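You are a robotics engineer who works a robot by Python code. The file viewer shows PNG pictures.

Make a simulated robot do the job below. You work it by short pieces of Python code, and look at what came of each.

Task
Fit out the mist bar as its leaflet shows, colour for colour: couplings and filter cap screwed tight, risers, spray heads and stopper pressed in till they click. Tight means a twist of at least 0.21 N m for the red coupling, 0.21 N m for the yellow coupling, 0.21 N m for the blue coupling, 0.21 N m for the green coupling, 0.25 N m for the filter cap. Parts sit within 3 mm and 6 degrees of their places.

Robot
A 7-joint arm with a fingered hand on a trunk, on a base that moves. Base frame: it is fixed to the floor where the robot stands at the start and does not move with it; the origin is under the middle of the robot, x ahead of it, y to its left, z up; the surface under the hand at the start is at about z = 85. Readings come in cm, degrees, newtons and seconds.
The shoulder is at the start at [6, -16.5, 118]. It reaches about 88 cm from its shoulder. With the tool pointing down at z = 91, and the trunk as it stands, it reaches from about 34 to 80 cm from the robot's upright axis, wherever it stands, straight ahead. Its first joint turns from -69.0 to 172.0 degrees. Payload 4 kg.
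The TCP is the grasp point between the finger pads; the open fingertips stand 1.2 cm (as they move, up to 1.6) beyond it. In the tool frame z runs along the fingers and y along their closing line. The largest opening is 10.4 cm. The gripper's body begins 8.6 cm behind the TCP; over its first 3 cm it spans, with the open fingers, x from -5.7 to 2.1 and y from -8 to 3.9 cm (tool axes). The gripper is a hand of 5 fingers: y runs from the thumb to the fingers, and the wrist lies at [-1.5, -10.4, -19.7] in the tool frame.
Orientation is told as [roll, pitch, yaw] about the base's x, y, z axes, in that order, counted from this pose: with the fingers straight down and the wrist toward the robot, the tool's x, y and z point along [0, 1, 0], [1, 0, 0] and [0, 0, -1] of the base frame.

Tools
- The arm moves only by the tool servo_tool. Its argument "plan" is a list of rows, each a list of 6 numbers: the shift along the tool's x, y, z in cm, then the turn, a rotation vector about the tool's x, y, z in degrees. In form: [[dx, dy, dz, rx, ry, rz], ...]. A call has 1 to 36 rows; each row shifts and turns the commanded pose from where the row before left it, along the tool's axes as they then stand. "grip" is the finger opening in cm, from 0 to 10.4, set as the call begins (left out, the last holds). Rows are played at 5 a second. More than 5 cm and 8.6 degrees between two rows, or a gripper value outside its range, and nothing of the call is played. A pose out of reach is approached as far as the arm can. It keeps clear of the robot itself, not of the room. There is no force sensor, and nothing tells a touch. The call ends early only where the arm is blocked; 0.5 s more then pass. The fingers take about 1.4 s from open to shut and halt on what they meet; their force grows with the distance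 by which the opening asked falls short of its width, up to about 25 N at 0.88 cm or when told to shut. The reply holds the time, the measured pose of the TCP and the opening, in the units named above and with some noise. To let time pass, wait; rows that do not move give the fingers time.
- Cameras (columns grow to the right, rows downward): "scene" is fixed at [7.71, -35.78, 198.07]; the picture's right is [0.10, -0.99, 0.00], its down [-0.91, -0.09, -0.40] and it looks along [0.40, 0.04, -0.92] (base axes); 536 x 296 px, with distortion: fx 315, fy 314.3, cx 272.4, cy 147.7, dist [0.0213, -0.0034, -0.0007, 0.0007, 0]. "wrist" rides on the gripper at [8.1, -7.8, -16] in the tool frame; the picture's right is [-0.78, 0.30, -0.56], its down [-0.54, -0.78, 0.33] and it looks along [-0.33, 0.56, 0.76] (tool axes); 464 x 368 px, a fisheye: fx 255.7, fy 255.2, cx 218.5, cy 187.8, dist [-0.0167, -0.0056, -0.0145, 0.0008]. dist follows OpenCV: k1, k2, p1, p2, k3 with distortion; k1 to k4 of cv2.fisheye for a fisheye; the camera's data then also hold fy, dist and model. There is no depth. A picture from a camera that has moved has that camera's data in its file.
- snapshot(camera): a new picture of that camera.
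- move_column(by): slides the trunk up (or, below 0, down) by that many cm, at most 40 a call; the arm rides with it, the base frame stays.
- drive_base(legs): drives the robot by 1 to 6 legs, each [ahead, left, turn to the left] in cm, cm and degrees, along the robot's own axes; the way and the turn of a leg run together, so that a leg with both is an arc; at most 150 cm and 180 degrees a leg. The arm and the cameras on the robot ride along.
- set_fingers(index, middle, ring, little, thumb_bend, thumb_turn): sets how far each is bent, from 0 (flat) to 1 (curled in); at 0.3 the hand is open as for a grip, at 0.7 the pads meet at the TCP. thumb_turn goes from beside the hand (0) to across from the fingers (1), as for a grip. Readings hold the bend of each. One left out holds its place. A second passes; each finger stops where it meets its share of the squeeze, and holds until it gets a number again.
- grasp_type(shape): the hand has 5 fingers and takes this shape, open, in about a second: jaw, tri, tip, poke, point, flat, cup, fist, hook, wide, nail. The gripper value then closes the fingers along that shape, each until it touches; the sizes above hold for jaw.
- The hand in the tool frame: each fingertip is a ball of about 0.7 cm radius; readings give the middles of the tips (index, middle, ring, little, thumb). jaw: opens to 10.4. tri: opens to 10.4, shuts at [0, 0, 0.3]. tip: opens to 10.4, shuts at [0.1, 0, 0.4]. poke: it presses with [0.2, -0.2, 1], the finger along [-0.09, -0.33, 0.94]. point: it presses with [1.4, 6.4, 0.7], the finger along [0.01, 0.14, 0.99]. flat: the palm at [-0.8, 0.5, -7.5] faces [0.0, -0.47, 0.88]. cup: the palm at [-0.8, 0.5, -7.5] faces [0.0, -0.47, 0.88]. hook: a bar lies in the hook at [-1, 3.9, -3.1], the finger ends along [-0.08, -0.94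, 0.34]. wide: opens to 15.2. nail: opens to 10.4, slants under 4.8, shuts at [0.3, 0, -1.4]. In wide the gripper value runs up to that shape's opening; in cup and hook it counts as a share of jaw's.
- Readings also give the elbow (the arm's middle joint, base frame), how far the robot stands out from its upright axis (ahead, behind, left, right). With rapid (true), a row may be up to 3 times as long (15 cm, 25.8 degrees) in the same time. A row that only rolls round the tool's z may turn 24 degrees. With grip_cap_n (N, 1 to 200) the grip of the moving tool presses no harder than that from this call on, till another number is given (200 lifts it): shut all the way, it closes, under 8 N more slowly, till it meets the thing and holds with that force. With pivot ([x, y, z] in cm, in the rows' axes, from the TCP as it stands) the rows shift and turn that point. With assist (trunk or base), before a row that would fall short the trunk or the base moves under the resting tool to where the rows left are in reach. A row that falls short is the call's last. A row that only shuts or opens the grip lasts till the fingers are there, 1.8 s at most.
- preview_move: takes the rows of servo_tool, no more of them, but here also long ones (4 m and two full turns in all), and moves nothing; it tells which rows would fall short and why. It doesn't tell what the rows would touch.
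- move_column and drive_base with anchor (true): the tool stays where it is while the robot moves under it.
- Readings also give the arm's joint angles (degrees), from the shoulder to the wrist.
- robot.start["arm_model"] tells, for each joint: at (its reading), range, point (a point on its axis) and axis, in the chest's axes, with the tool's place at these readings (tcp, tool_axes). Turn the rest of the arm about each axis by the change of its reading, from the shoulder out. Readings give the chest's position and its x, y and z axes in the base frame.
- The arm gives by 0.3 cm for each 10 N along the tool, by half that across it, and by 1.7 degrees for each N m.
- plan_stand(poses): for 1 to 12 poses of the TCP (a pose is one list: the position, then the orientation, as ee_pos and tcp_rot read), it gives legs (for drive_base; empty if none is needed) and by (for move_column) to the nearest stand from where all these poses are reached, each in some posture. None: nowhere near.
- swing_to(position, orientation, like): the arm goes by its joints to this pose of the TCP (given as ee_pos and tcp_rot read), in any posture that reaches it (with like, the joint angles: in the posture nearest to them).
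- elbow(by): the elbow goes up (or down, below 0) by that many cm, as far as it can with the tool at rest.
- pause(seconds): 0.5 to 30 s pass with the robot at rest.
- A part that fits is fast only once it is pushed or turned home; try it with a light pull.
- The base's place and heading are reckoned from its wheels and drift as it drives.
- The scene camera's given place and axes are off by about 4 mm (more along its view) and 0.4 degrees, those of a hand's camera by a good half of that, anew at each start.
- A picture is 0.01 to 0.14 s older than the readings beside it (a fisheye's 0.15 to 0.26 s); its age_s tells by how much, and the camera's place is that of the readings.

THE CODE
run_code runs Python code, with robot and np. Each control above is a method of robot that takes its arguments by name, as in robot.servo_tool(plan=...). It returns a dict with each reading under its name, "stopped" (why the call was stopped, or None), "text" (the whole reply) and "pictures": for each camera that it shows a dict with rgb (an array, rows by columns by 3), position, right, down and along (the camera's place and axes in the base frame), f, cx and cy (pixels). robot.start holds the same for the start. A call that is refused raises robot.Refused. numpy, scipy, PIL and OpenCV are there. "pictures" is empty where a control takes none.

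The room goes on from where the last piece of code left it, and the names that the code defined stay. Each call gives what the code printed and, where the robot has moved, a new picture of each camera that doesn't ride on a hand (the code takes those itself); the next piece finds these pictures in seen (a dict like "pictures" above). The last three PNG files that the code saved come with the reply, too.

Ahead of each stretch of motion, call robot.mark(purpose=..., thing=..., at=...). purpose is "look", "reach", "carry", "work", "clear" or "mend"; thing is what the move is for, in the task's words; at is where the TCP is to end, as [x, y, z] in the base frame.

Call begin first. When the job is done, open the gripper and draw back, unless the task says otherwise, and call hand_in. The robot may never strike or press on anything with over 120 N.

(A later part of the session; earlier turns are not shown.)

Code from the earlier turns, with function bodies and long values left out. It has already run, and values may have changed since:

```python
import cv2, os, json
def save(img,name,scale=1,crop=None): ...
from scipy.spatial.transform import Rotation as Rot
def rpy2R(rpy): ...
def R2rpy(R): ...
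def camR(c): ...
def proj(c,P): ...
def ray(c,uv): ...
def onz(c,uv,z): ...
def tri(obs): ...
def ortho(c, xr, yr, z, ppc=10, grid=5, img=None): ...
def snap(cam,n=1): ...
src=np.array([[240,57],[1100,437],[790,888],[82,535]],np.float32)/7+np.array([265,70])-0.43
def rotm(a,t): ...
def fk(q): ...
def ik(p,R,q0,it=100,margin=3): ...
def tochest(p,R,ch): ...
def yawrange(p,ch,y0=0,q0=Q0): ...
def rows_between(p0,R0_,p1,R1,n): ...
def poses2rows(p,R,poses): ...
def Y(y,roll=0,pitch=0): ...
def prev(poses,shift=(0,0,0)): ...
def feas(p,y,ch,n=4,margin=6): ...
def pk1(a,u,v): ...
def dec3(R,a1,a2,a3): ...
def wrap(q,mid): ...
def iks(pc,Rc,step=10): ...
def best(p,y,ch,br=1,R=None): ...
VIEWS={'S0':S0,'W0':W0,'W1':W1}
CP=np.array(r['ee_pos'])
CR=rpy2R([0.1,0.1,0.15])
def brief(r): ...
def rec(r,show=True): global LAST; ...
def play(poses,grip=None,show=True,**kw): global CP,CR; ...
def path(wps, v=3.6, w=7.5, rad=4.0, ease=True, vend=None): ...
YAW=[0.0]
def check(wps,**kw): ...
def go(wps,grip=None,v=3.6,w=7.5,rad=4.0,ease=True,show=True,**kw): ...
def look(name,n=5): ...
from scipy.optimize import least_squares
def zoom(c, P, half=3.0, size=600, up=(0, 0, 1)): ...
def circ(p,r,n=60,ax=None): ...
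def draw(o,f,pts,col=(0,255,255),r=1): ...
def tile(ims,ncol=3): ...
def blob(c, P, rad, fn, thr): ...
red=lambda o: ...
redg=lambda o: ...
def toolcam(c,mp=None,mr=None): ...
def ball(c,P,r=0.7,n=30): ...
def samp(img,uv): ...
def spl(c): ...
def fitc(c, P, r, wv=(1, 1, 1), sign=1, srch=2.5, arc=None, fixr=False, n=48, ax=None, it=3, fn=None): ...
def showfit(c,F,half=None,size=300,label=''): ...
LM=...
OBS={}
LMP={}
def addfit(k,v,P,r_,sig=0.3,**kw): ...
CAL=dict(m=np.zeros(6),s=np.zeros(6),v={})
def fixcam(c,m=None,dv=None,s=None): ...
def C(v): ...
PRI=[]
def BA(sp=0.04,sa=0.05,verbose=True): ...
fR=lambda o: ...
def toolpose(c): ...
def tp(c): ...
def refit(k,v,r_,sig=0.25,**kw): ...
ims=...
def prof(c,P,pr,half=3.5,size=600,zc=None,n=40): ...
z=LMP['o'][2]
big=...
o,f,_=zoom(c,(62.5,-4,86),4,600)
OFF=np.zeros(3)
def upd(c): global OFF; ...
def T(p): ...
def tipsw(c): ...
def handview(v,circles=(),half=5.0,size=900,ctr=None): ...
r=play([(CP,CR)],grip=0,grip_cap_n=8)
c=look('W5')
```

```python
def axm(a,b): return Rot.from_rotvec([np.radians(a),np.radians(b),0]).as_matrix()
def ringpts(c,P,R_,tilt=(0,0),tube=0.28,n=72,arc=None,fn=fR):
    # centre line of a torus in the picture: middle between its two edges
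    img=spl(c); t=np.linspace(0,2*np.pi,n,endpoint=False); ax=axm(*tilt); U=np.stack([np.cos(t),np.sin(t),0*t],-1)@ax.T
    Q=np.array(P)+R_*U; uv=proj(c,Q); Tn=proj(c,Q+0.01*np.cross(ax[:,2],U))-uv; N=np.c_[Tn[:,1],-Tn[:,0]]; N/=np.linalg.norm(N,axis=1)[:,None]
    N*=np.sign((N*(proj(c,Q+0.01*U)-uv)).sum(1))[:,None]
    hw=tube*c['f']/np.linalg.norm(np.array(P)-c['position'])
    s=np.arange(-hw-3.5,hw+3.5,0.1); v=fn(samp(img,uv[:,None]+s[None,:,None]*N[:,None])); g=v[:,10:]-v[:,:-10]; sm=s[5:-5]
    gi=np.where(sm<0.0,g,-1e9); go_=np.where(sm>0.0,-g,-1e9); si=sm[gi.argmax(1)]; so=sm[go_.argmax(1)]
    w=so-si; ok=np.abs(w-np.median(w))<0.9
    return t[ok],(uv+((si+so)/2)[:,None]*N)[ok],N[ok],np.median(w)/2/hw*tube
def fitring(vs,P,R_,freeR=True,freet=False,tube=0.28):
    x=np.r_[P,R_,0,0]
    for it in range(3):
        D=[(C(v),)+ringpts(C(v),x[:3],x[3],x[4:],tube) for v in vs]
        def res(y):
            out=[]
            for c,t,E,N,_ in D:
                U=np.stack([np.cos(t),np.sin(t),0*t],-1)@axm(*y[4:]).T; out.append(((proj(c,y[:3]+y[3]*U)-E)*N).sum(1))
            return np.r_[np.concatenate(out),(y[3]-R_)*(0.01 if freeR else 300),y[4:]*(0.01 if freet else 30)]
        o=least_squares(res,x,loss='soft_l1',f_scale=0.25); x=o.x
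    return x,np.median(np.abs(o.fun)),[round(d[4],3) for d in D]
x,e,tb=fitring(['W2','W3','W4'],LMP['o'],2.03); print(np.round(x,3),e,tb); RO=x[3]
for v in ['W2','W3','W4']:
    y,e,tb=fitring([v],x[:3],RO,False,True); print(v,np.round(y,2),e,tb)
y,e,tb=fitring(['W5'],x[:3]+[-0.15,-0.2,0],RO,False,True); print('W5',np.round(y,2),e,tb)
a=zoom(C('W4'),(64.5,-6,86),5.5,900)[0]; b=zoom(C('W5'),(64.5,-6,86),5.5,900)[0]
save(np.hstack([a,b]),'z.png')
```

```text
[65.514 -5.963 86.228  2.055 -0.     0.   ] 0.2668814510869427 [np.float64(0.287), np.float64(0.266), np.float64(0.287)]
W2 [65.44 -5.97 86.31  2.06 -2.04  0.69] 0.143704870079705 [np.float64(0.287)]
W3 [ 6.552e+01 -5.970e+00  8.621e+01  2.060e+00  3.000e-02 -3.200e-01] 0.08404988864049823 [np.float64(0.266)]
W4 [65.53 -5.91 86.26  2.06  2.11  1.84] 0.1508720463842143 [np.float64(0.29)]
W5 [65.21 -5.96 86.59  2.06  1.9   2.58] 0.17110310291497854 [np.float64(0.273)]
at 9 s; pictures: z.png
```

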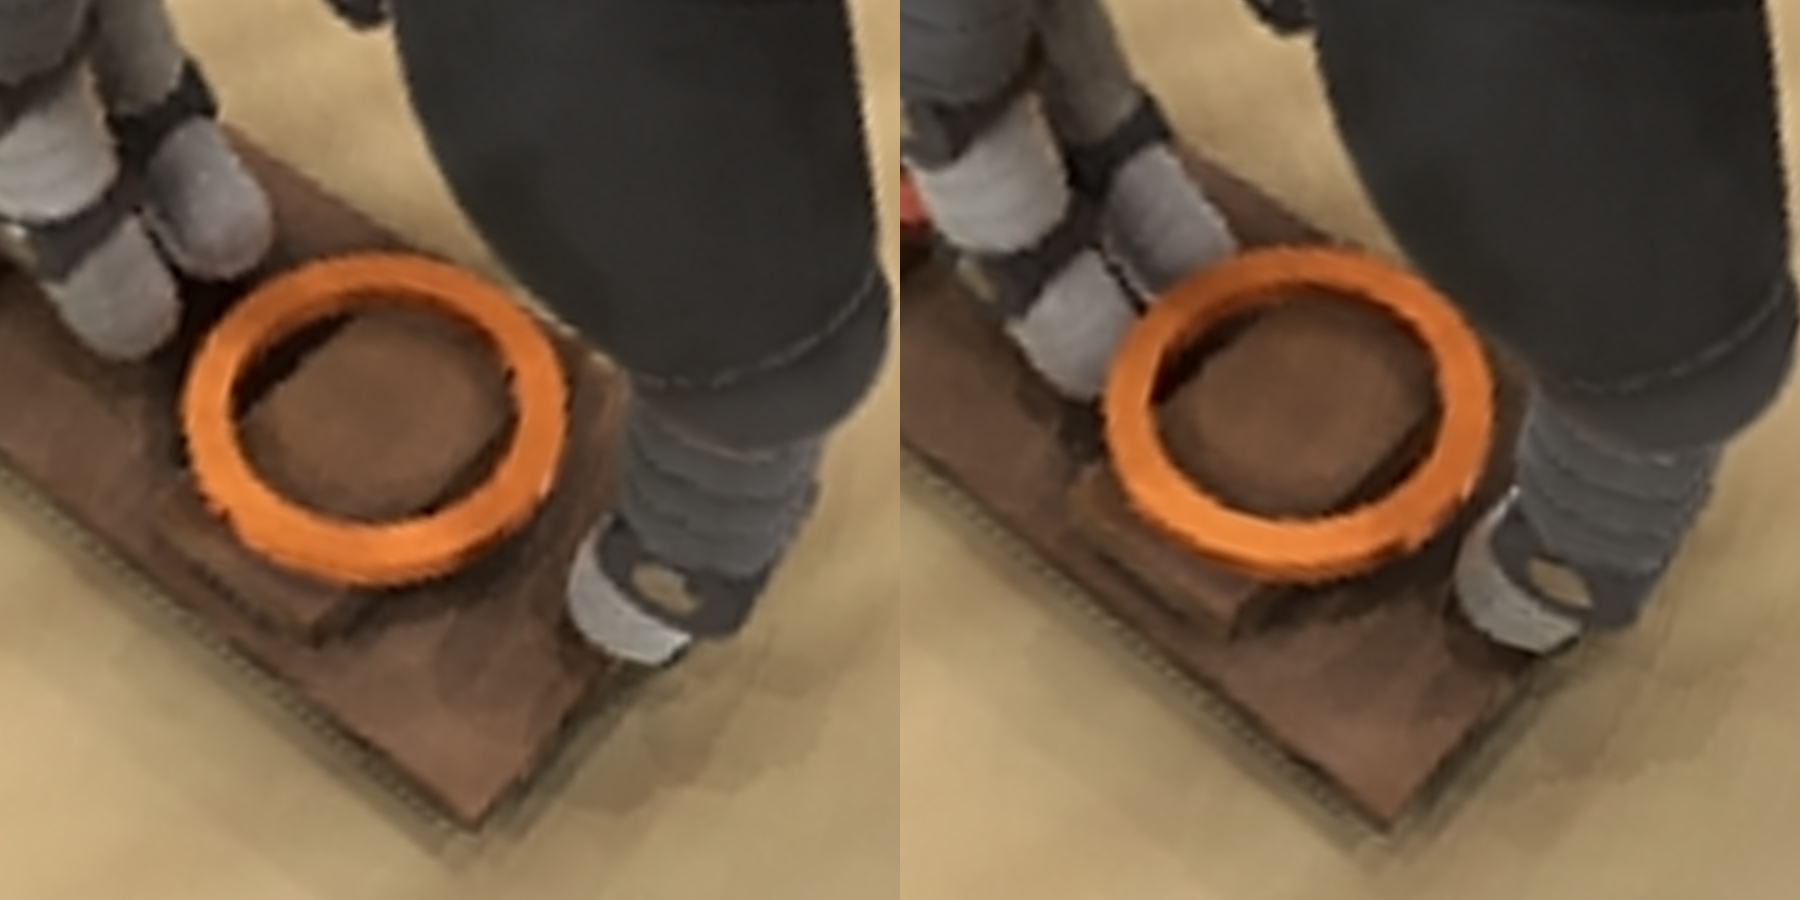

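```python
robot.mark(purpose='carry',thing='orange seal ring to the filter bowl',at=[51,-27.3,92])
r=go([(CP+[0,0,4],-7.5)],v=1.5); print(r['fingertips'],r['bend'])
c=look('W6'); print(tp(c)); print(np.round(tipsw(c),2))
p,R=toolpose(c)
y,e,tb=fitring(['W6'],p+R@[0,-0.2,0.1],RO,False,True); print('W6',np.round(y,2),e,tb,'in tool',np.round(R.T@(y[:3]-p),2))
save(handview('W6',[(y[:3],RO)]),'z.png')
```

```text
t 9.9 pos [65.34, -5.89, 90.74] rot [0.0, -0.1, -7.6] w 3.87 stopped None | meas-cmd [-0.02  0.24  0.15] [-0.01 -0.1  -0.1 ]
[[0.78, 2.37, 0.37], [-0.94, 2.58, 0.45], [-2.51, -0.69, -6.22], [-3.59, -0.8, -6.83], [0.03, -3.02, 0.31]] [0.57, 0.56, 1.0, 1.0, 0.55, 1.0]
tool by camera [65.41 -6.1  90.64] [-0.04 -0.02 -7.49] | minus cmd [0.05 0.04 0.05] [-0.04 -0.01  0.01]
[[67.86 -5.63 90.27]
 [67.85 -7.37 90.19]
 [64.4  -8.49 96.86]
 [64.15 -9.55 97.47]
 [62.42 -5.67 90.33]]
W6 [65.19 -6.23 90.48  2.06  3.5   3.56] 0.17851361816107836 [np.float64(0.27)] in tool [-0.16 -0.2   0.16]
at 10 s; pictures: scene, z.png
```

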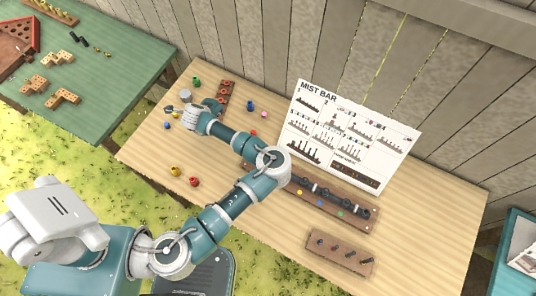

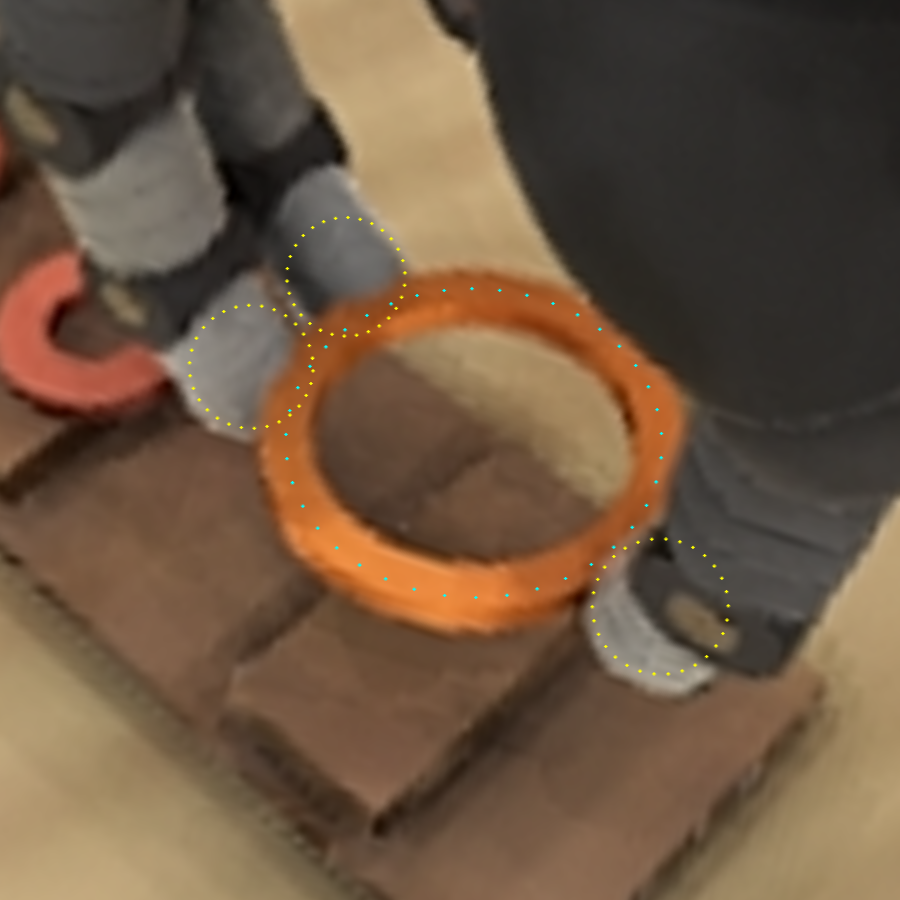

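```python
a=ortho(C('W6'),(61,70),(-10.5,-1.5),90.3,90,1); b=ortho(C('W4'),(61,70),(-10.5,-1.5),86.25,90,1); d=ortho(C('W5'),(61,70),(-10.5,-1.5),86.3,90,1)
for im,ctr in ((a,(65.27,-6.33)),(b,(65.52,-5.93)),(d,(65.35,-6.1))):
    for rr in (2.33,1.78): cv2.circle(im,(int((-1.5-ctr[1])*90),int((70-ctr[0])*90)),int(rr*90),(0,255,255),1,cv2.LINE_AA)
n=min(x.shape[0] for x in (a,b,d))
save(np.hstack([b[:n],d[:n],a[:n]]),'z.png',0.8)
```

```text
at 10 s; pictures: z.png
```

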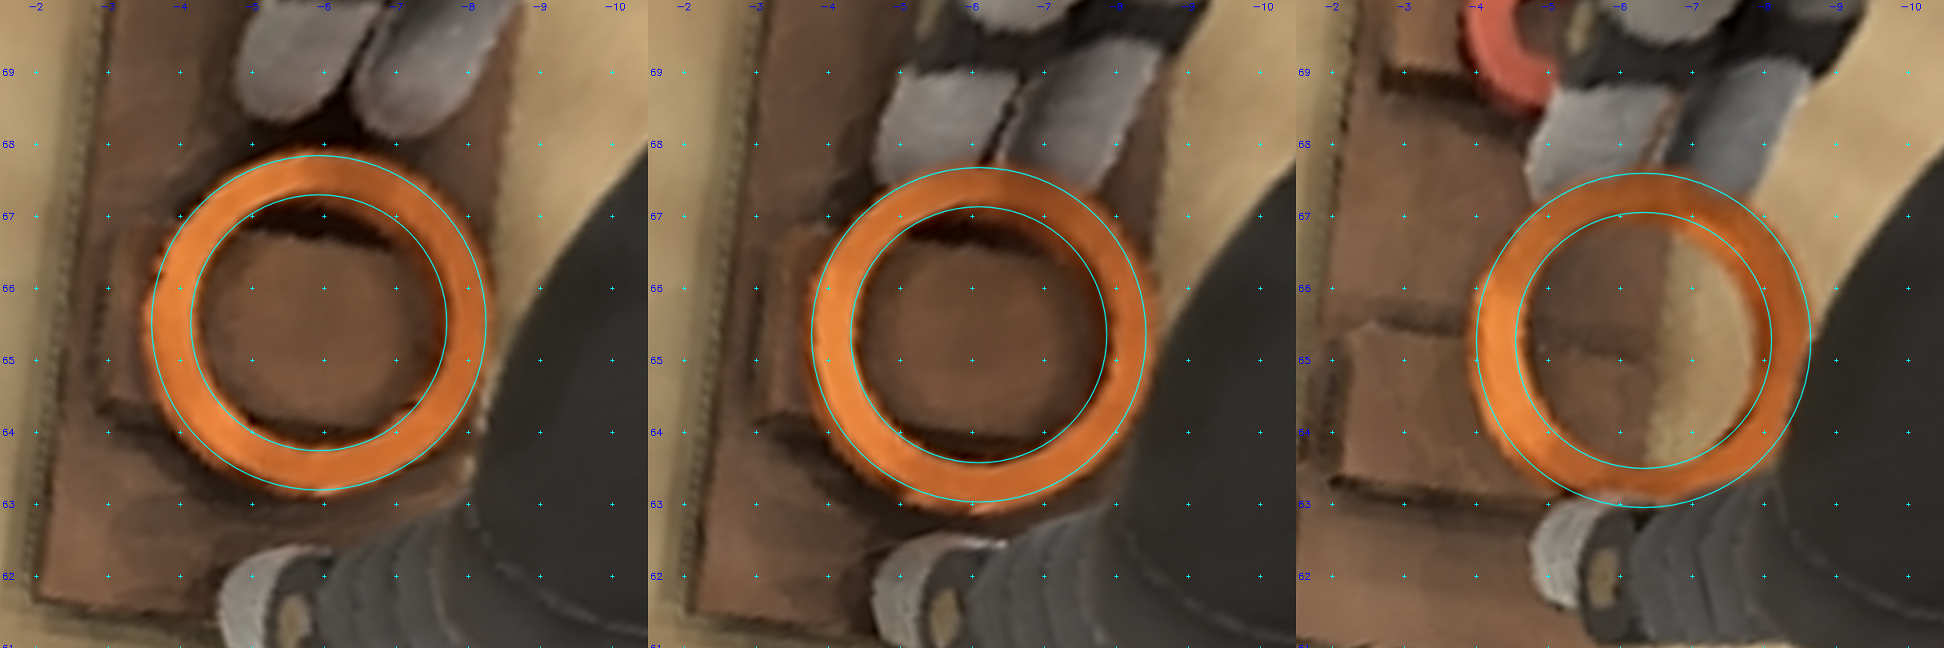

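```python
upd(VIEWS['W6'])
r=go([(CP+[0,0,5],-5),(T((52.5,-24.5,100)),5)],rad=3); print(r['fingertips'],r['joint angles'])
c=look('W7'); print(tp(c)); save(c['rgb'],'w.png',2.5)
save(tile([zoom(C('W7'),(51,-27.5,90),5,800)[0],zoom(C('S1'),(51,-27.5,90),5,800)[0]],2),'z.png')
```

```text
t 12.2 pos [52.33, -24.37, 99.92] rot [0.2, 0.2, 5.2] w 3.87 stopped None | meas-cmd [-0.12  0.17 -0.03] [0.18 0.22 0.2 ]
[[0.78, 2.37, 0.37], [-0.94, 2.58, 0.45], [-2.53, -0.45, -6.46], [-3.68, -0.64, -6.95], [0.03, -3.02, 0.31]] [91.3, 86.7, -87.5, 126.2, -110.1, 63.3, -140.6]
tool by camera [ 52.42 -24.26  99.93] [0.2  0.2  5.19] | minus cmd [-0.03  0.28 -0.02] [0.18 0.22 0.19]
at 12 s; pictures: scene, w.png, z.png
```

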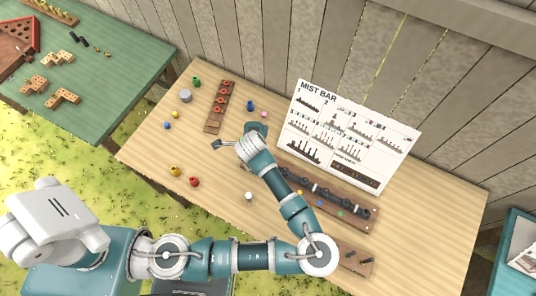

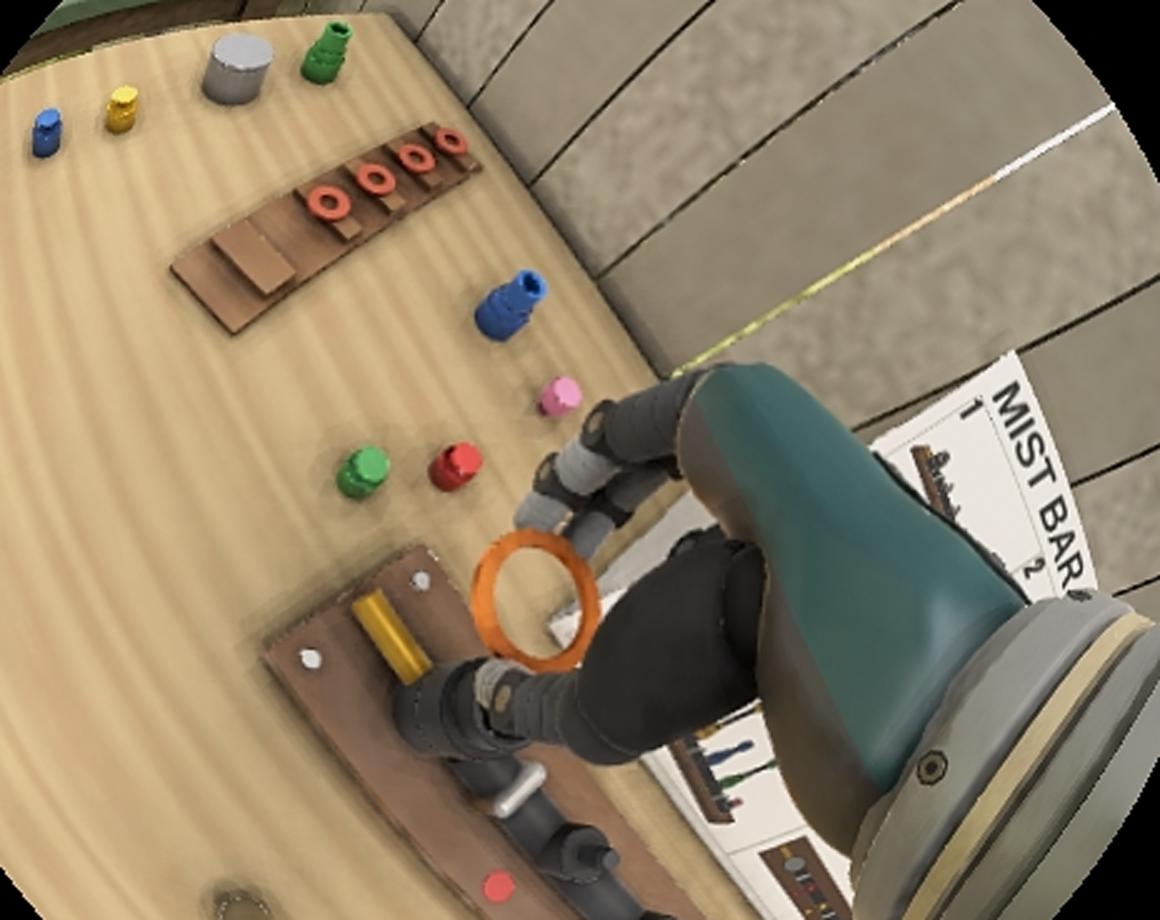

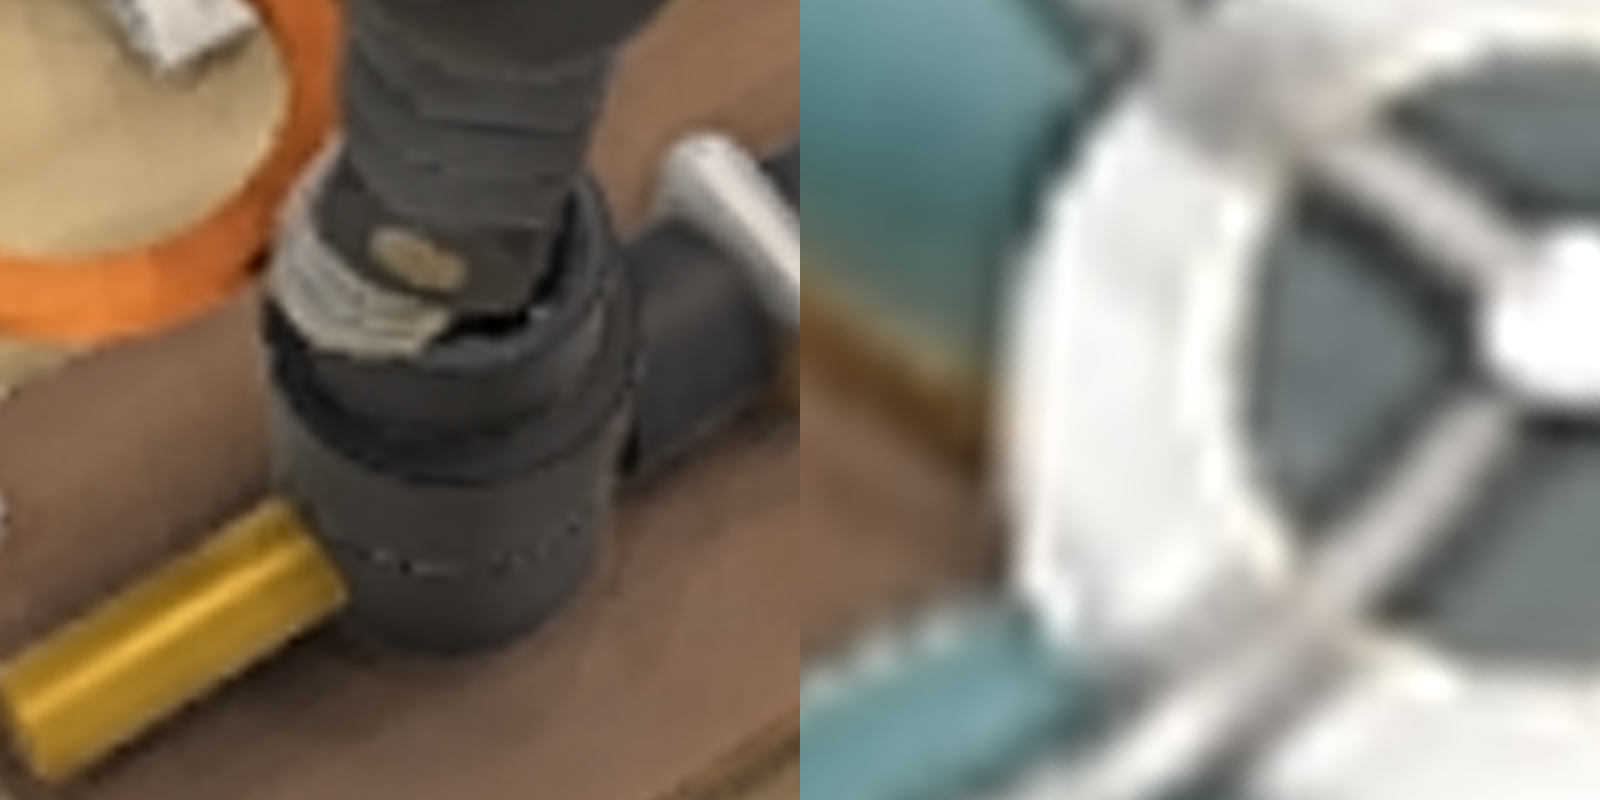

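```python
lum=lambda o:o.sum(-1)
def sheet(ks,vs,half=2.5,size=200,rr=None):
    ims=[]
    for v in vs:
        for k in ks:
            o,f,_=zoom(C(v),LMP[k],half,size); draw(o,f,circ(LMP[k],RAD.get(k,0.5),20)); cv2.putText(o,k+' '+v,(3,14),0,0.5,(255,255,255),1); ims.append(o)
    return tile(ims,len(ks))
RAD={k:LM[k][1] for k in LM}; RAD.update(hY=0.9,hB=0.87,cap=2.32,w1=1.39,w2=1.39,w3=1.39,w4=1.39)
def new(k,obs,r_):
    P,res=tri([(C(v),np.array(uv,float)) for v,uv in obs]); LMP[k]=P; RAD[k]=r_; print(k,np.round(P,2),res)
def newz(k,v,uv,z,r_): LMP[k]=onz(C(v),np.array(uv,float),z); RAD[k]=r_; print(k,np.round(LMP[k],2))
px=lambda x,y,s=2.5:((x+0.5)/s-0.5,(y+0.5)/s-0.5)
new('sc1',[('W7',px(421,580)),('W3',px(755,899)),('W2',px(658,887))],0.4)
new('sc2',[('W7',px(311,658)),('W0',px(406,728,2))],0.4)
new('hG',[('W7',px(371,463)),('W3',px(707,831)),('W2',px(609,827))],0.9)
new('hR',[('W7',px(464,459)),('W2',px(671,774))],0.9)
new('stp',[('W7',px(564,393)),('W1',px(638,787))],1.0)
newz('cBh','W7',px(530,285),89.6,0.6)
newz('dR','W7',px(499,886),86.8,0.8)
VIEWS['S2']=snap('scene',8)
save(sheet(['sc1','sc2','hG','hR','stp','cBh','dR','w1','cap'],['W0','W1','W2','W3','W7','S0','S2']),'z.png')
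```

```text
sc1 [ 55.7  -23.99  86.74] [array([-1.23,  0.81]), array([ 1.28, -0.53]), array([-0.2, -0.5])]
sc2 [ 49.3  -21.25  87.05] [array([-0.68,  0.35]), array([ 0.31, -0.23])]
hG [ 58.99 -18.61  87.51] [array([-0.69,  0.57]), array([1.26, 0.46]), array([-0.46, -1.06])]
hR [ 62.68 -22.58  87.52] [array([-0.39,  0.18]), array([ 0.32, -0.23])]
stp [ 71.18 -25.78  87.59] [array([-0.18,  0.03]), array([ 0.11, -0.03])]
cBh [ 74.61 -19.82  89.6 ]
dR [ 43.66 -35.19  86.8 ]
at 12 s; pictures: z.png
```

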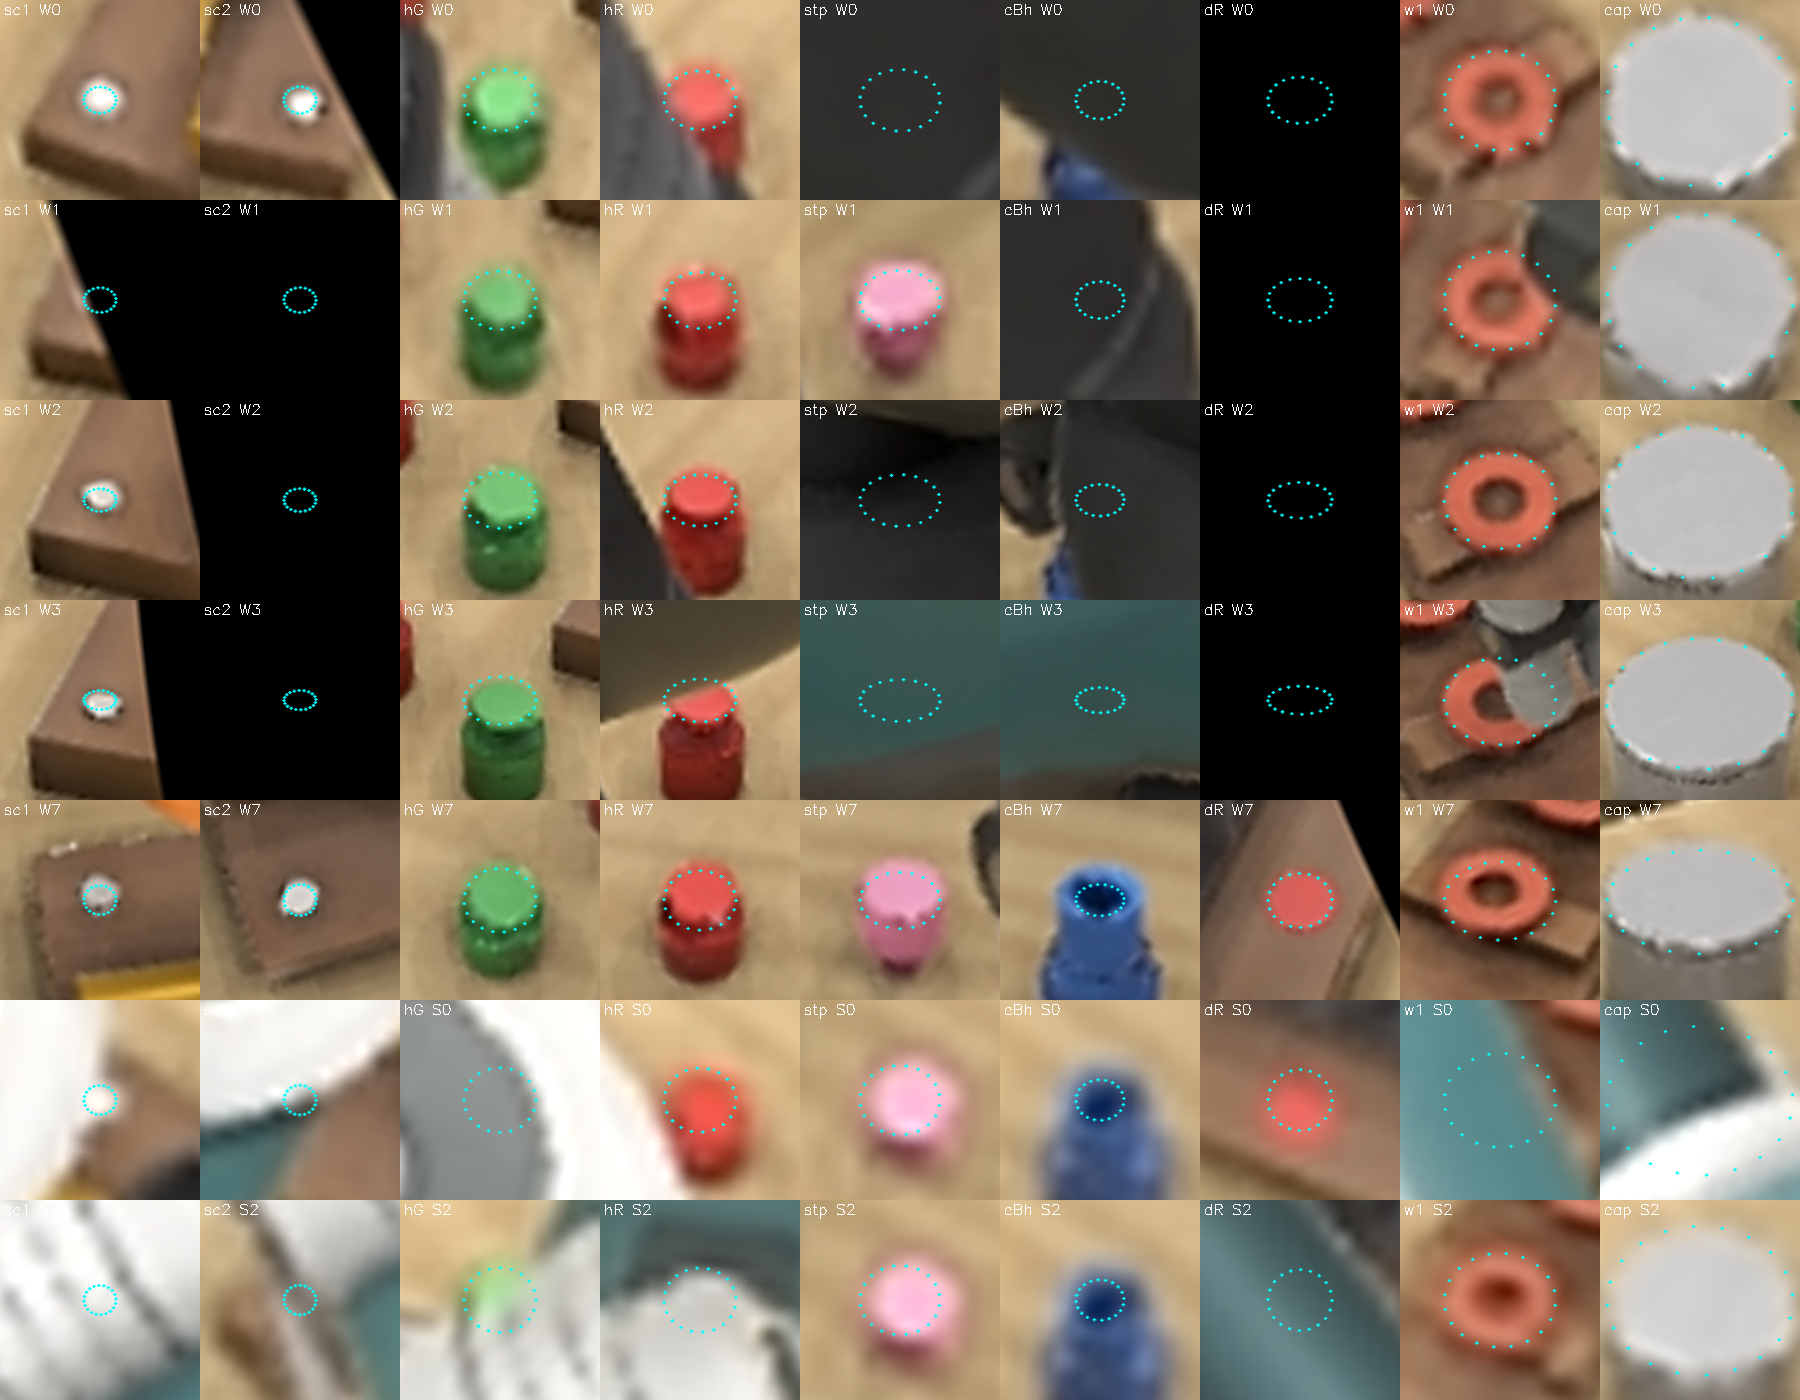

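```python
FN={k:LM[k][2] for k in LM}
for k in('w1','w2','w3','w4'): FN[k]=fR
FN.update(sc1=lum,sc2=lum,hG=lambda o:o[...,1]*1.0-o[...,0]*0.15+0*o[...,2],hR=lambda o:o[...,0]-0.2*o[...,1],stp=lambda o:o[...,2]+0.3*o[...,0],cBh=lambda o:-o[...,2],dR=lambda o:o[...,0]-0.3*o[...,1])
FN['hG']=None; FN['hR']=None; FN['hB']=None; FN['hY']=None
RAD.update(hG=0.88,hR=0.88,sc1=0.42,sc2=0.42,dR=0.8,stp=1.02)
COLT={'w':lambda q:q[0]>1.35*q[1],'hY':lambda q:q[2]<0.7*q[1] and q[1]>190,'hB':lambda q:q[2]>1.4*q[0],'hG':lambda q:q[1]>1.25*q[0],'hR':lambda q:q[0]>1.6*q[1],'cap':lambda q:q.min()>140 and np.ptp(q)<25,
 'stp':lambda q:q[0]>1.2*q[1] and q[2]>q[1],'sc':lambda q:q.min()>150,'cGh':lambda q:q[1]>1.3*q[0],'cBh':lambda q:q[2]>1.5*q[0],'dR':lambda q:q[0]>1.6*q[1],
 'dY':lambda q:q[2]<0.65*q[1] and q[1]>150,'dB':lambda q:q[2]>1.3*q[0],'dG':lambda q:q[1]>1.2*q[0]}
SIG={'w':0.25,'h':0.4,'c':0.4,'s':0.4,'d':0.3}
GONE={'o':'W4'}
def track(v,ks=None,verbose=True,srch=2.2):
    c=C(v); got=[]; Hh,Ww=c['rgb'].shape[:2]
    for k in (ks or [k for k in FN if k not in GONE]):
        P=LMP[k]; r_=RAD[k]; uv=proj(c,circ(P,r_*1.3,12))
        if uv.min()<3 or uv[:,0].max()>Ww-4 or uv[:,1].max()>Hh-4: continue
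        d=c['position']-P
        if d[2]/np.linalg.norm(d)<0.4: continue
        ct=COLT.get(k) or COLT.get(k[:2]) or COLT.get(k[0])
        q=samp(spl(c),proj(c,circ(P,r_*(0.75 if k[0]=='w' else 0.45),10)))
        if sum(bool(ct(x)) for x in q)<9: continue
        try: F=fitc(c,P,r_,fn=FN[k],sign=1 if FN[k] else 0,srch=srch if c['model']=='fisheye' else 1.2)
        except Exception as ex: continue
        ppc=c['f']/np.linalg.norm(d)
        if abs(F['r']-r_)*ppc>max(0.55,0.06*r_*ppc) or F['rms']>0.55 or F['n']<32: continue
        sg=SIG[k[0]]*(1 if k!='cap' else 0.7)*(1+2*max(0,F['rms']-0.25))
        OBS[(k,'S0' if v[0]=='S' else v)]=(F['uv'],sg); got.append('%s(%.1f)'%(k,np.linalg.norm(F['uv']-proj(c,P))))
    if verbose: print(v,' '.join(got))
for v in ['W0','W1','W2','W3','W4','W6','W7','S0','S2']: track(v)
PRI.append(lambda D:np.array([D['hG'][2]-D['hB'][2],D['hR'][2]-D['hB'][2],D['sc1'][2]-D['sc2'][2],D['cBh'][2]-D['cGh'][2]])/0.03)
BA()
for v in CAL['v']: print(v,np.round(CAL['v'][v],2))
```

```text
W0 w1(0.1) w2(0.2) w3(0.0) w4(0.1) hY(0.1) hB(0.1) cap(0.1) cGh(0.2) sc1(0.4) hG(0.7) hR(0.7)
W1 w1(0.2) w2(0.0) w3(0.1) w4(0.1) hY(0.1) hB(0.3) cap(0.1) cGh(0.3) hG(0.8) hR(0.6) stp(0.6)
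W2 w1(0.0) w2(0.2) w3(0.2) w4(0.1) hY(0.4) hB(0.1) cap(0.2) cGh(0.5) sc1(1.0) hR(1.5)
W3 w2(0.2) w3(0.1) w4(0.1) hY(0.2) cap(0.1) cGh(0.2) sc1(1.2) hG(1.3)
W4 w2(0.5) w3(0.4) w4(0.6) hY(0.5) cap(0.2) cGh(0.2) hG(1.0)
W6 w2(3.4) w4(2.1) hY(1.5) cap(2.7) cGh(2.7)
W7 w1(1.8) w2(1.6) w3(1.5) hY(1.3) hB(1.2) cap(1.1) cGh(1.6) sc2(0.7) hG(1.1) hR(1.5) stp(1.9) cBh(0.5) dR(0.3)
S0 w2(0.1) w3(0.0) w4(0.0) hY(0.2) hB(0.3) cGh(0.2) sc1(0.2) stp(0.9) cBh(0.9) dR(0.9)
S2 w1(0.1) w2(0.1) w3(0.0) w4(0.0) hY(0.3) hB(0.4) cap(0.2) cGh(0.2) sc1(0.4) stp(0.9) cBh(0.8)
mount [-0.116 -0.108 -0.032 -0.096  0.058 -0.036] sd [0.068 0.059 0.18  0.096 0.111 0.113]
scene [ 0.16 -0.06 -0.09 -0.12 -0.08  0.04]
chi 0.6164946185458179
   cBh [ 74.52 -19.9   89.72] sd [0.17 0.11 0.17] n 2
   cGh [84.22  4.42 89.72] sd [0.14 0.1  0.17] n 8
   cap [76.89  7.39 88.61] sd [0.13 0.1  0.16] n 8
    dR [ 43.52 -35.21  86.9 ] sd [0.12 0.19 0.31] n 2
    hB [62.6  12.18 87.64] sd [0.12 0.1  0.15] n 5
    hG [ 58.92 -18.63  87.62] sd [0.11 0.11 0.15] n 5
    hR [ 62.7  -22.76  87.65] sd [0.12 0.11 0.15] n 4
    hY [67.79  9.84 87.64] sd [0.11 0.1  0.15] n 8
     o [65.39 -5.82 86.73] sd [0.12 0.13 0.27] n 3
   sc1 [ 55.65 -23.99  86.95] sd [0.12 0.18 0.21] n 4
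   sc2 [ 49.3  -21.37  86.95] sd [0.12 0.11 0.21] n 1
   stp [ 71.23 -25.96  87.81] sd [0.16 0.12 0.2 ] n 3
    w1 [71.86 -6.5  86.79] sd [0.11 0.1  0.15] n 5
    w2 [76.32 -7.22 86.79] sd [0.11 0.1  0.15] n 8
    w3 [80.8  -7.8  86.79] sd [0.11 0.1  0.15] n 7
    w4 [85.28 -8.38 86.79] sd [0.12 0.11 0.15] n 7
bad [('w2', 'W6', array([-0.8,  0.1]))]
W0 [-0.04 -0.04 -0.    0.    0.   -0.1 ]
W1 [ 0.    0.03 -0.02  0.05  0.    0.02]
W2 [ 0.07 -0.03 -0.02  0.01 -0.06 -0.04]
W3 [-0.01 -0.    0.13 -0.05 -0.01  0.07]
W4 [-0.01 -0.02  0.11 -0.02 -0.01 -0.02]
W6 [-0.01  0.06 -0.17  0.04  0.04  0.03]
W7 [-0.02 -0.03 -0.02 -0.02  0.02 -0.05]
at 12 s; pictures: none, as the robot has not moved
```

```python
ps=[robot.snapshot(camera='wrist')['pictures']['wrist'] for _ in range(4)]
for p_ in ps: print(p_['age_s'],p_['position'],np.std(p_['rgb'].astype(float)-VIEWS['W7']['rgb']))
print(VIEWS['W7']['position'],VIEWS['W7']['age_s'])
c=look('W7b',6); CAL['v']['W7b']=CAL['v']['W7']; track('W7b')
def enh(o,g=2.2): return np.clip(o.astype(float)*g,0,255).astype(np.uint8)
B=np.array([51.2,-27.9]); zb=86.7
def bowlview(v,B,pr,half=4,size=800,zc=90.5,g=2.0):
    o,f,_=zoom(C(v),[B[0],B[1],zc],half,size); o=enh(o,g)
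    cols=[(0,255,255),(255,0,255),(255,255,255),(255,255,0),(0,255,0),(255,128,0)]
    for i,(z,r_) in enumerate(pr): draw(o,f,circ([B[0],B[1],z],r_,48),cols[i%6])
    return o
save(tile([bowlview('W7b',B,[]),bowlview('S0',B,[]),bowlview('W7b',B,[(zb,2.25),(91,2.25),(92.3,1.7)]),bowlview('S0',B,[(zb,2.25),(91,2.25),(92.3,1.7)])],2),'z.png')
```

```text
0.229 [ 43.98 -16.95 115.99] 1.0174493606298485
0.229 [ 43.98 -16.95 115.99] 1.9468911496863406
0.229 [ 43.98 -16.95 115.99] 2.0254302178193497
0.229 [ 43.98 -16.95 115.99] 1.6717782386736082
[ 43.98 -16.95 115.99] 0.229
W7b w1(0.0) w2(0.1) w3(0.0) hY(0.2) hB(0.1) cap(0.1) cGh(0.4) sc1(1.1) sc2(0.0) hG(1.2) hR(0.5) stp(0.1) cBh(0.1) dR(0.1)
at 12 s; pictures: z.png
```

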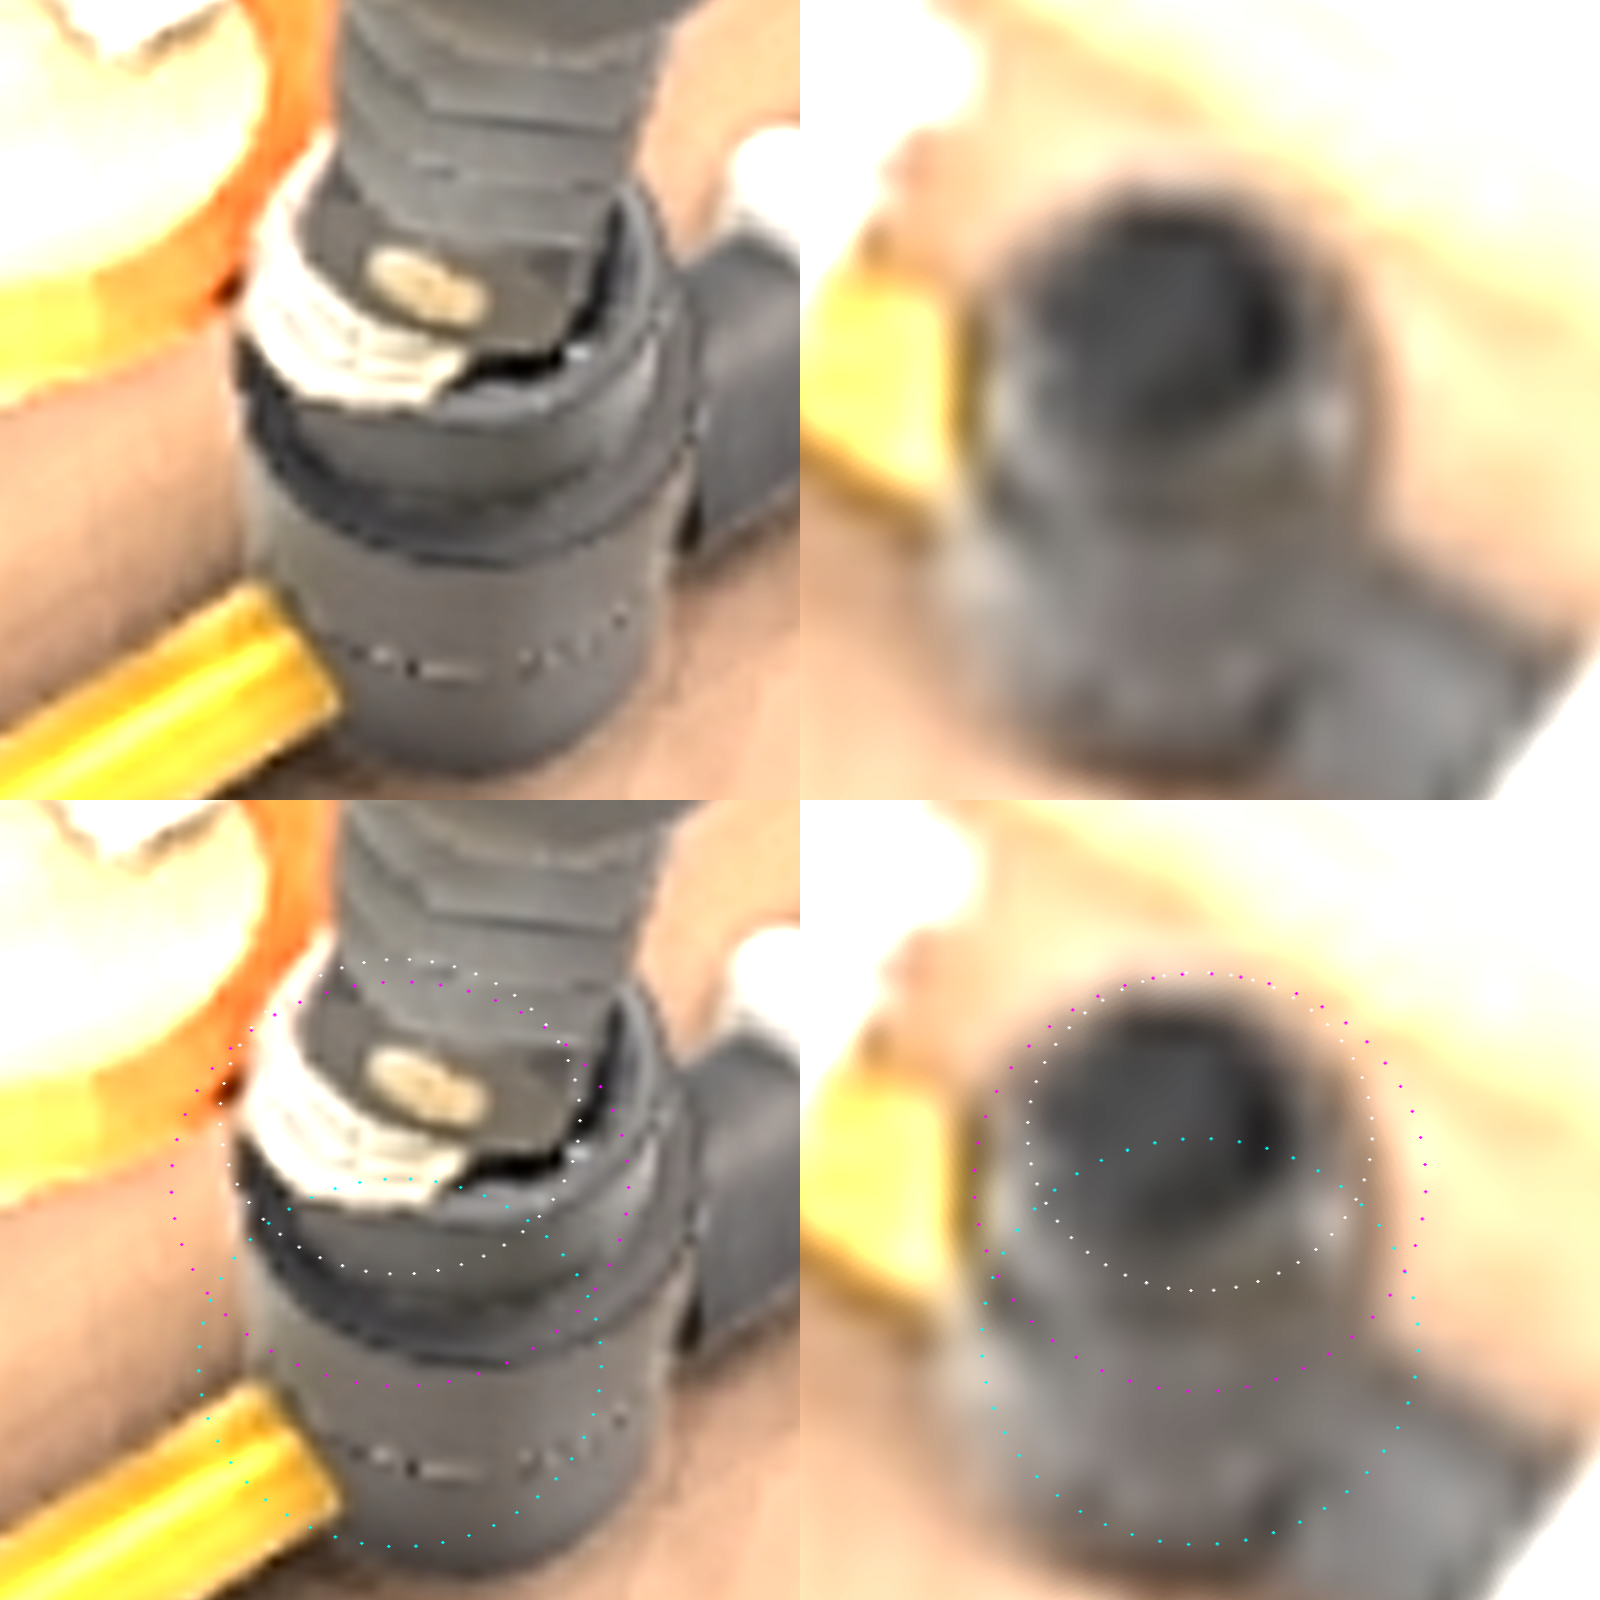

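```python
def go(wps,grip=None,v=3.6,w=7.5,rad=4.0,ease=True,show=True,rest=1,pre=0,**kw):
    ps,y=path(wps,v,w,rad,ease); ps=[(CP.copy(),CR.copy())]*pre+ps+[ps[-1]]*rest
    pv=robot.preview_move(plan=poses2rows(CP,CR,ps))
    if not pv['text'].startswith('every row is in reach'): raise RuntimeError(pv['text'])
    r=play(ps,grip,show,**kw); YAW[0]=y; return r
for k in list(OBS):
    if k[1]=='W7b': OBS[(k[0],'W7')]=OBS.pop(k)
upd(VIEWS['W7'])
B=np.array([50.4,-27.8])
r=go([(T((50.45,-27.6,98)),40)]); print(r['fingertips'],r['joint angles'],r['elbow'])
c=look('W8'); print(tp(c)); save(c['rgb'],'w.png',2.5); track('W8')
pr=[(86.7,2.25),(91.6,2.25),(93.2,1.7)]
save(tile([bowlview('W8',B,[],zc=92),bowlview('W8',B,pr,zc=92),bowlview('W7b',B,pr),bowlview('S0',B,pr)],2),'z.png')
```

```text
Traceback (most recent call last):
  File "code27", line 11, in <module>
    r=go([(T((50.45,-27.6,98)),40)]); print(r['fingertips'],r['joint angles'],r['elbow'])
  File "code27", line 5, in go
    if not pv['text'].startswith('every row is in reach'): raise RuntimeError(pv['text'])
                                                           ^^^^^^^^^^^^^^^^^^^^^^^^^^^^^^
RuntimeError: would fall short: row 4, 5, 6 (row 4: joint 7 at its end (1 is at the shoulder); short by 1.0 cm and 7.0 degrees; another posture of the arm reaches the last pose; with assist the robot looks for a place from which the rows are in reach)
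fingertips at the last pose, as now bent (base frame): [[51.8, -25.5, 97.7], [52.9, -26.7, 97.7], [51.7, -29.8, 104.6], [52.3, -30.9, 105.1], [48.1, -29.6, 97.8]]
at 12 s; pictures: scene
```

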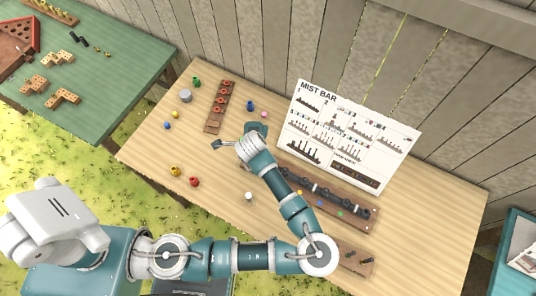

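```python
def pv(wps,shift=(0,0,0)):
    ps=[]; y0=YAW[0]; p0=CP.copy()
    for p,y in wps:
        n=max(1,int(np.ceil(abs(y-y0)/30)))
        for i in range(1,n+1): ps.append((p0+(np.array(p,float)-shift-p0)*i/n,Y(y0+(y-y0)*i/n)))
        y0=y; p0=np.array(p,float)-shift
    t=robot.preview_move(plan=poses2rows(CP,CR,ps))['text'].split('\nfingertips at')[0]; return t
for dz in (0,6,12):
  for y in (20,-60,-90,-110,-130):
    print(dz,y,pv([((50.4,-27.8,98),min(y,20) if y>-70 else -70),((36,-24,97),y),((36,-24,89),y)],np.array([0,0,dz]))[:130])
TL,res=tri([(C('W7'),np.array(px(1015,351))),(C('S0'),src[0])]); print('leaflet top left',TL,res)
BL,res=tri([(C('W7'),np.array(px(549,624))),(C('S0'),src[3])]); print('bottom left',BL,res)
nrm=np.array([np.cos(np.radians(-23)),np.sin(np.radians(-23))]); print((TL[:2]-B)@nrm,(BL[:2]-B)@nrm)
```

```text
0 20 would fall short: row 2, 3 (row 2: joint 4 at its end (1 is at the shoulder); short by 2.5 cm and 0.0 degrees; another posture of 
0 -60 would fall short: row 4, 5 (row 4: joint 4 at its end (1 is at the shoulder); short by 6.8 cm and 0.0 degrees; the last pose is in
0 -90 would fall short: row 4, 5 (row 4: joint 4, 6 at its end (1 is at the shoulder); short by 2.6 cm and 3.0 degrees; the last pose is
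0 -110 every row is in reach
0 -130 every row is in reach
6 20 would fall short: row 2 (row 2: joint 4 at its end (1 is at the shoulder); short by 1.2 cm and 0.0 degrees; another posture of the
6 -60 would fall short: row 4, 5 (row 4: joint 4 at its end (1 is at the shoulder); short by 5.9 cm and 0.0 degrees; the last pose is in
6 -90 would fall short: row 4 (row 4: joint 4, 6 at its end (1 is at the shoulder); short by 1.3 cm and 2.0 degrees; another posture of 
6 -110 every row is in reach
6 -130 every row is in reach
12 20 every row is in reach
12 -60 would fall short: row 4 (row 4: joint 4 at its end (1 is at the shoulder); short by 3.0 cm and 0.0 degrees; another posture of the
12 -90 every row is in reach
12 -110 every row is in reach
12 -130 every row is in reach
leaflet top left [ 72.21460405 -38.29798603 111.60484179] [array([-0.01, -0.2 ]), array([0.05, 0.06])]
bottom left [ 58.52058022 -32.42163245  85.27733064] [array([-0.33,  0.53]), array([ 0.01, -0.23])]
24.182338835163282 9.28084916938934
at 12 s; pictures: scene
```

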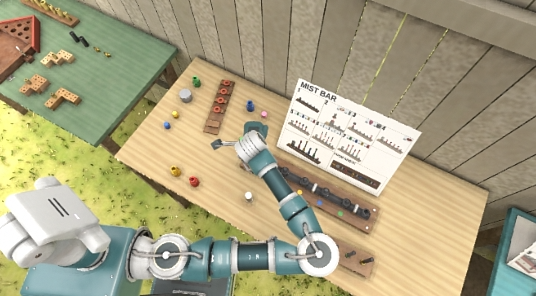

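```python
r=go([(T((50.45,-27.7,98.5)),-80)]); print(r['fingertips'],r['joint angles'],r['elbow'])
c=look('W8'); print(tp(c)); save(c['rgb'],'w.png',3); track('W8')
pr=[(86.7,2.25),(91.6,2.25),(93.2,1.7)]
save(tile([bowlview('W8',B,[],zc=92),bowlview('W8',B,pr,zc=92),bowlview('W7b',B,pr),bowlview('S0',B,pr)],2),'z.png')
```

```text
t 15.3 pos [50.47, -27.77, 98.5] rot [0.0, 0.1, -79.7] w 3.71 stopped None | meas-cmd [-0.01  0.21 -0.02] [0.1  0.02 0.3 ]
[[0.92, 2.41, 0.36], [-0.92, 2.5, 0.24], [-2.49, -0.32, -6.51], [-3.66, -0.43, -6.98], [-0.14, -3.01, 0.25]] [86.1, 68.1, -84.5, 122.4, -119.4, 116.8, -53.5] [26.55, -42.24, 117.29]
tool by camera [ 50.55 -27.79  98.53] [ 1.000e-02  1.100e-01 -7.957e+01] | minus cmd [0.08 0.19 0.02] [0.11 0.01 0.43]
W8 sc2(1.7) hG(2.7) hR(2.5) stp(2.2) dR(2.0)
at 15 s; pictures: scene, w.png, z.png
```

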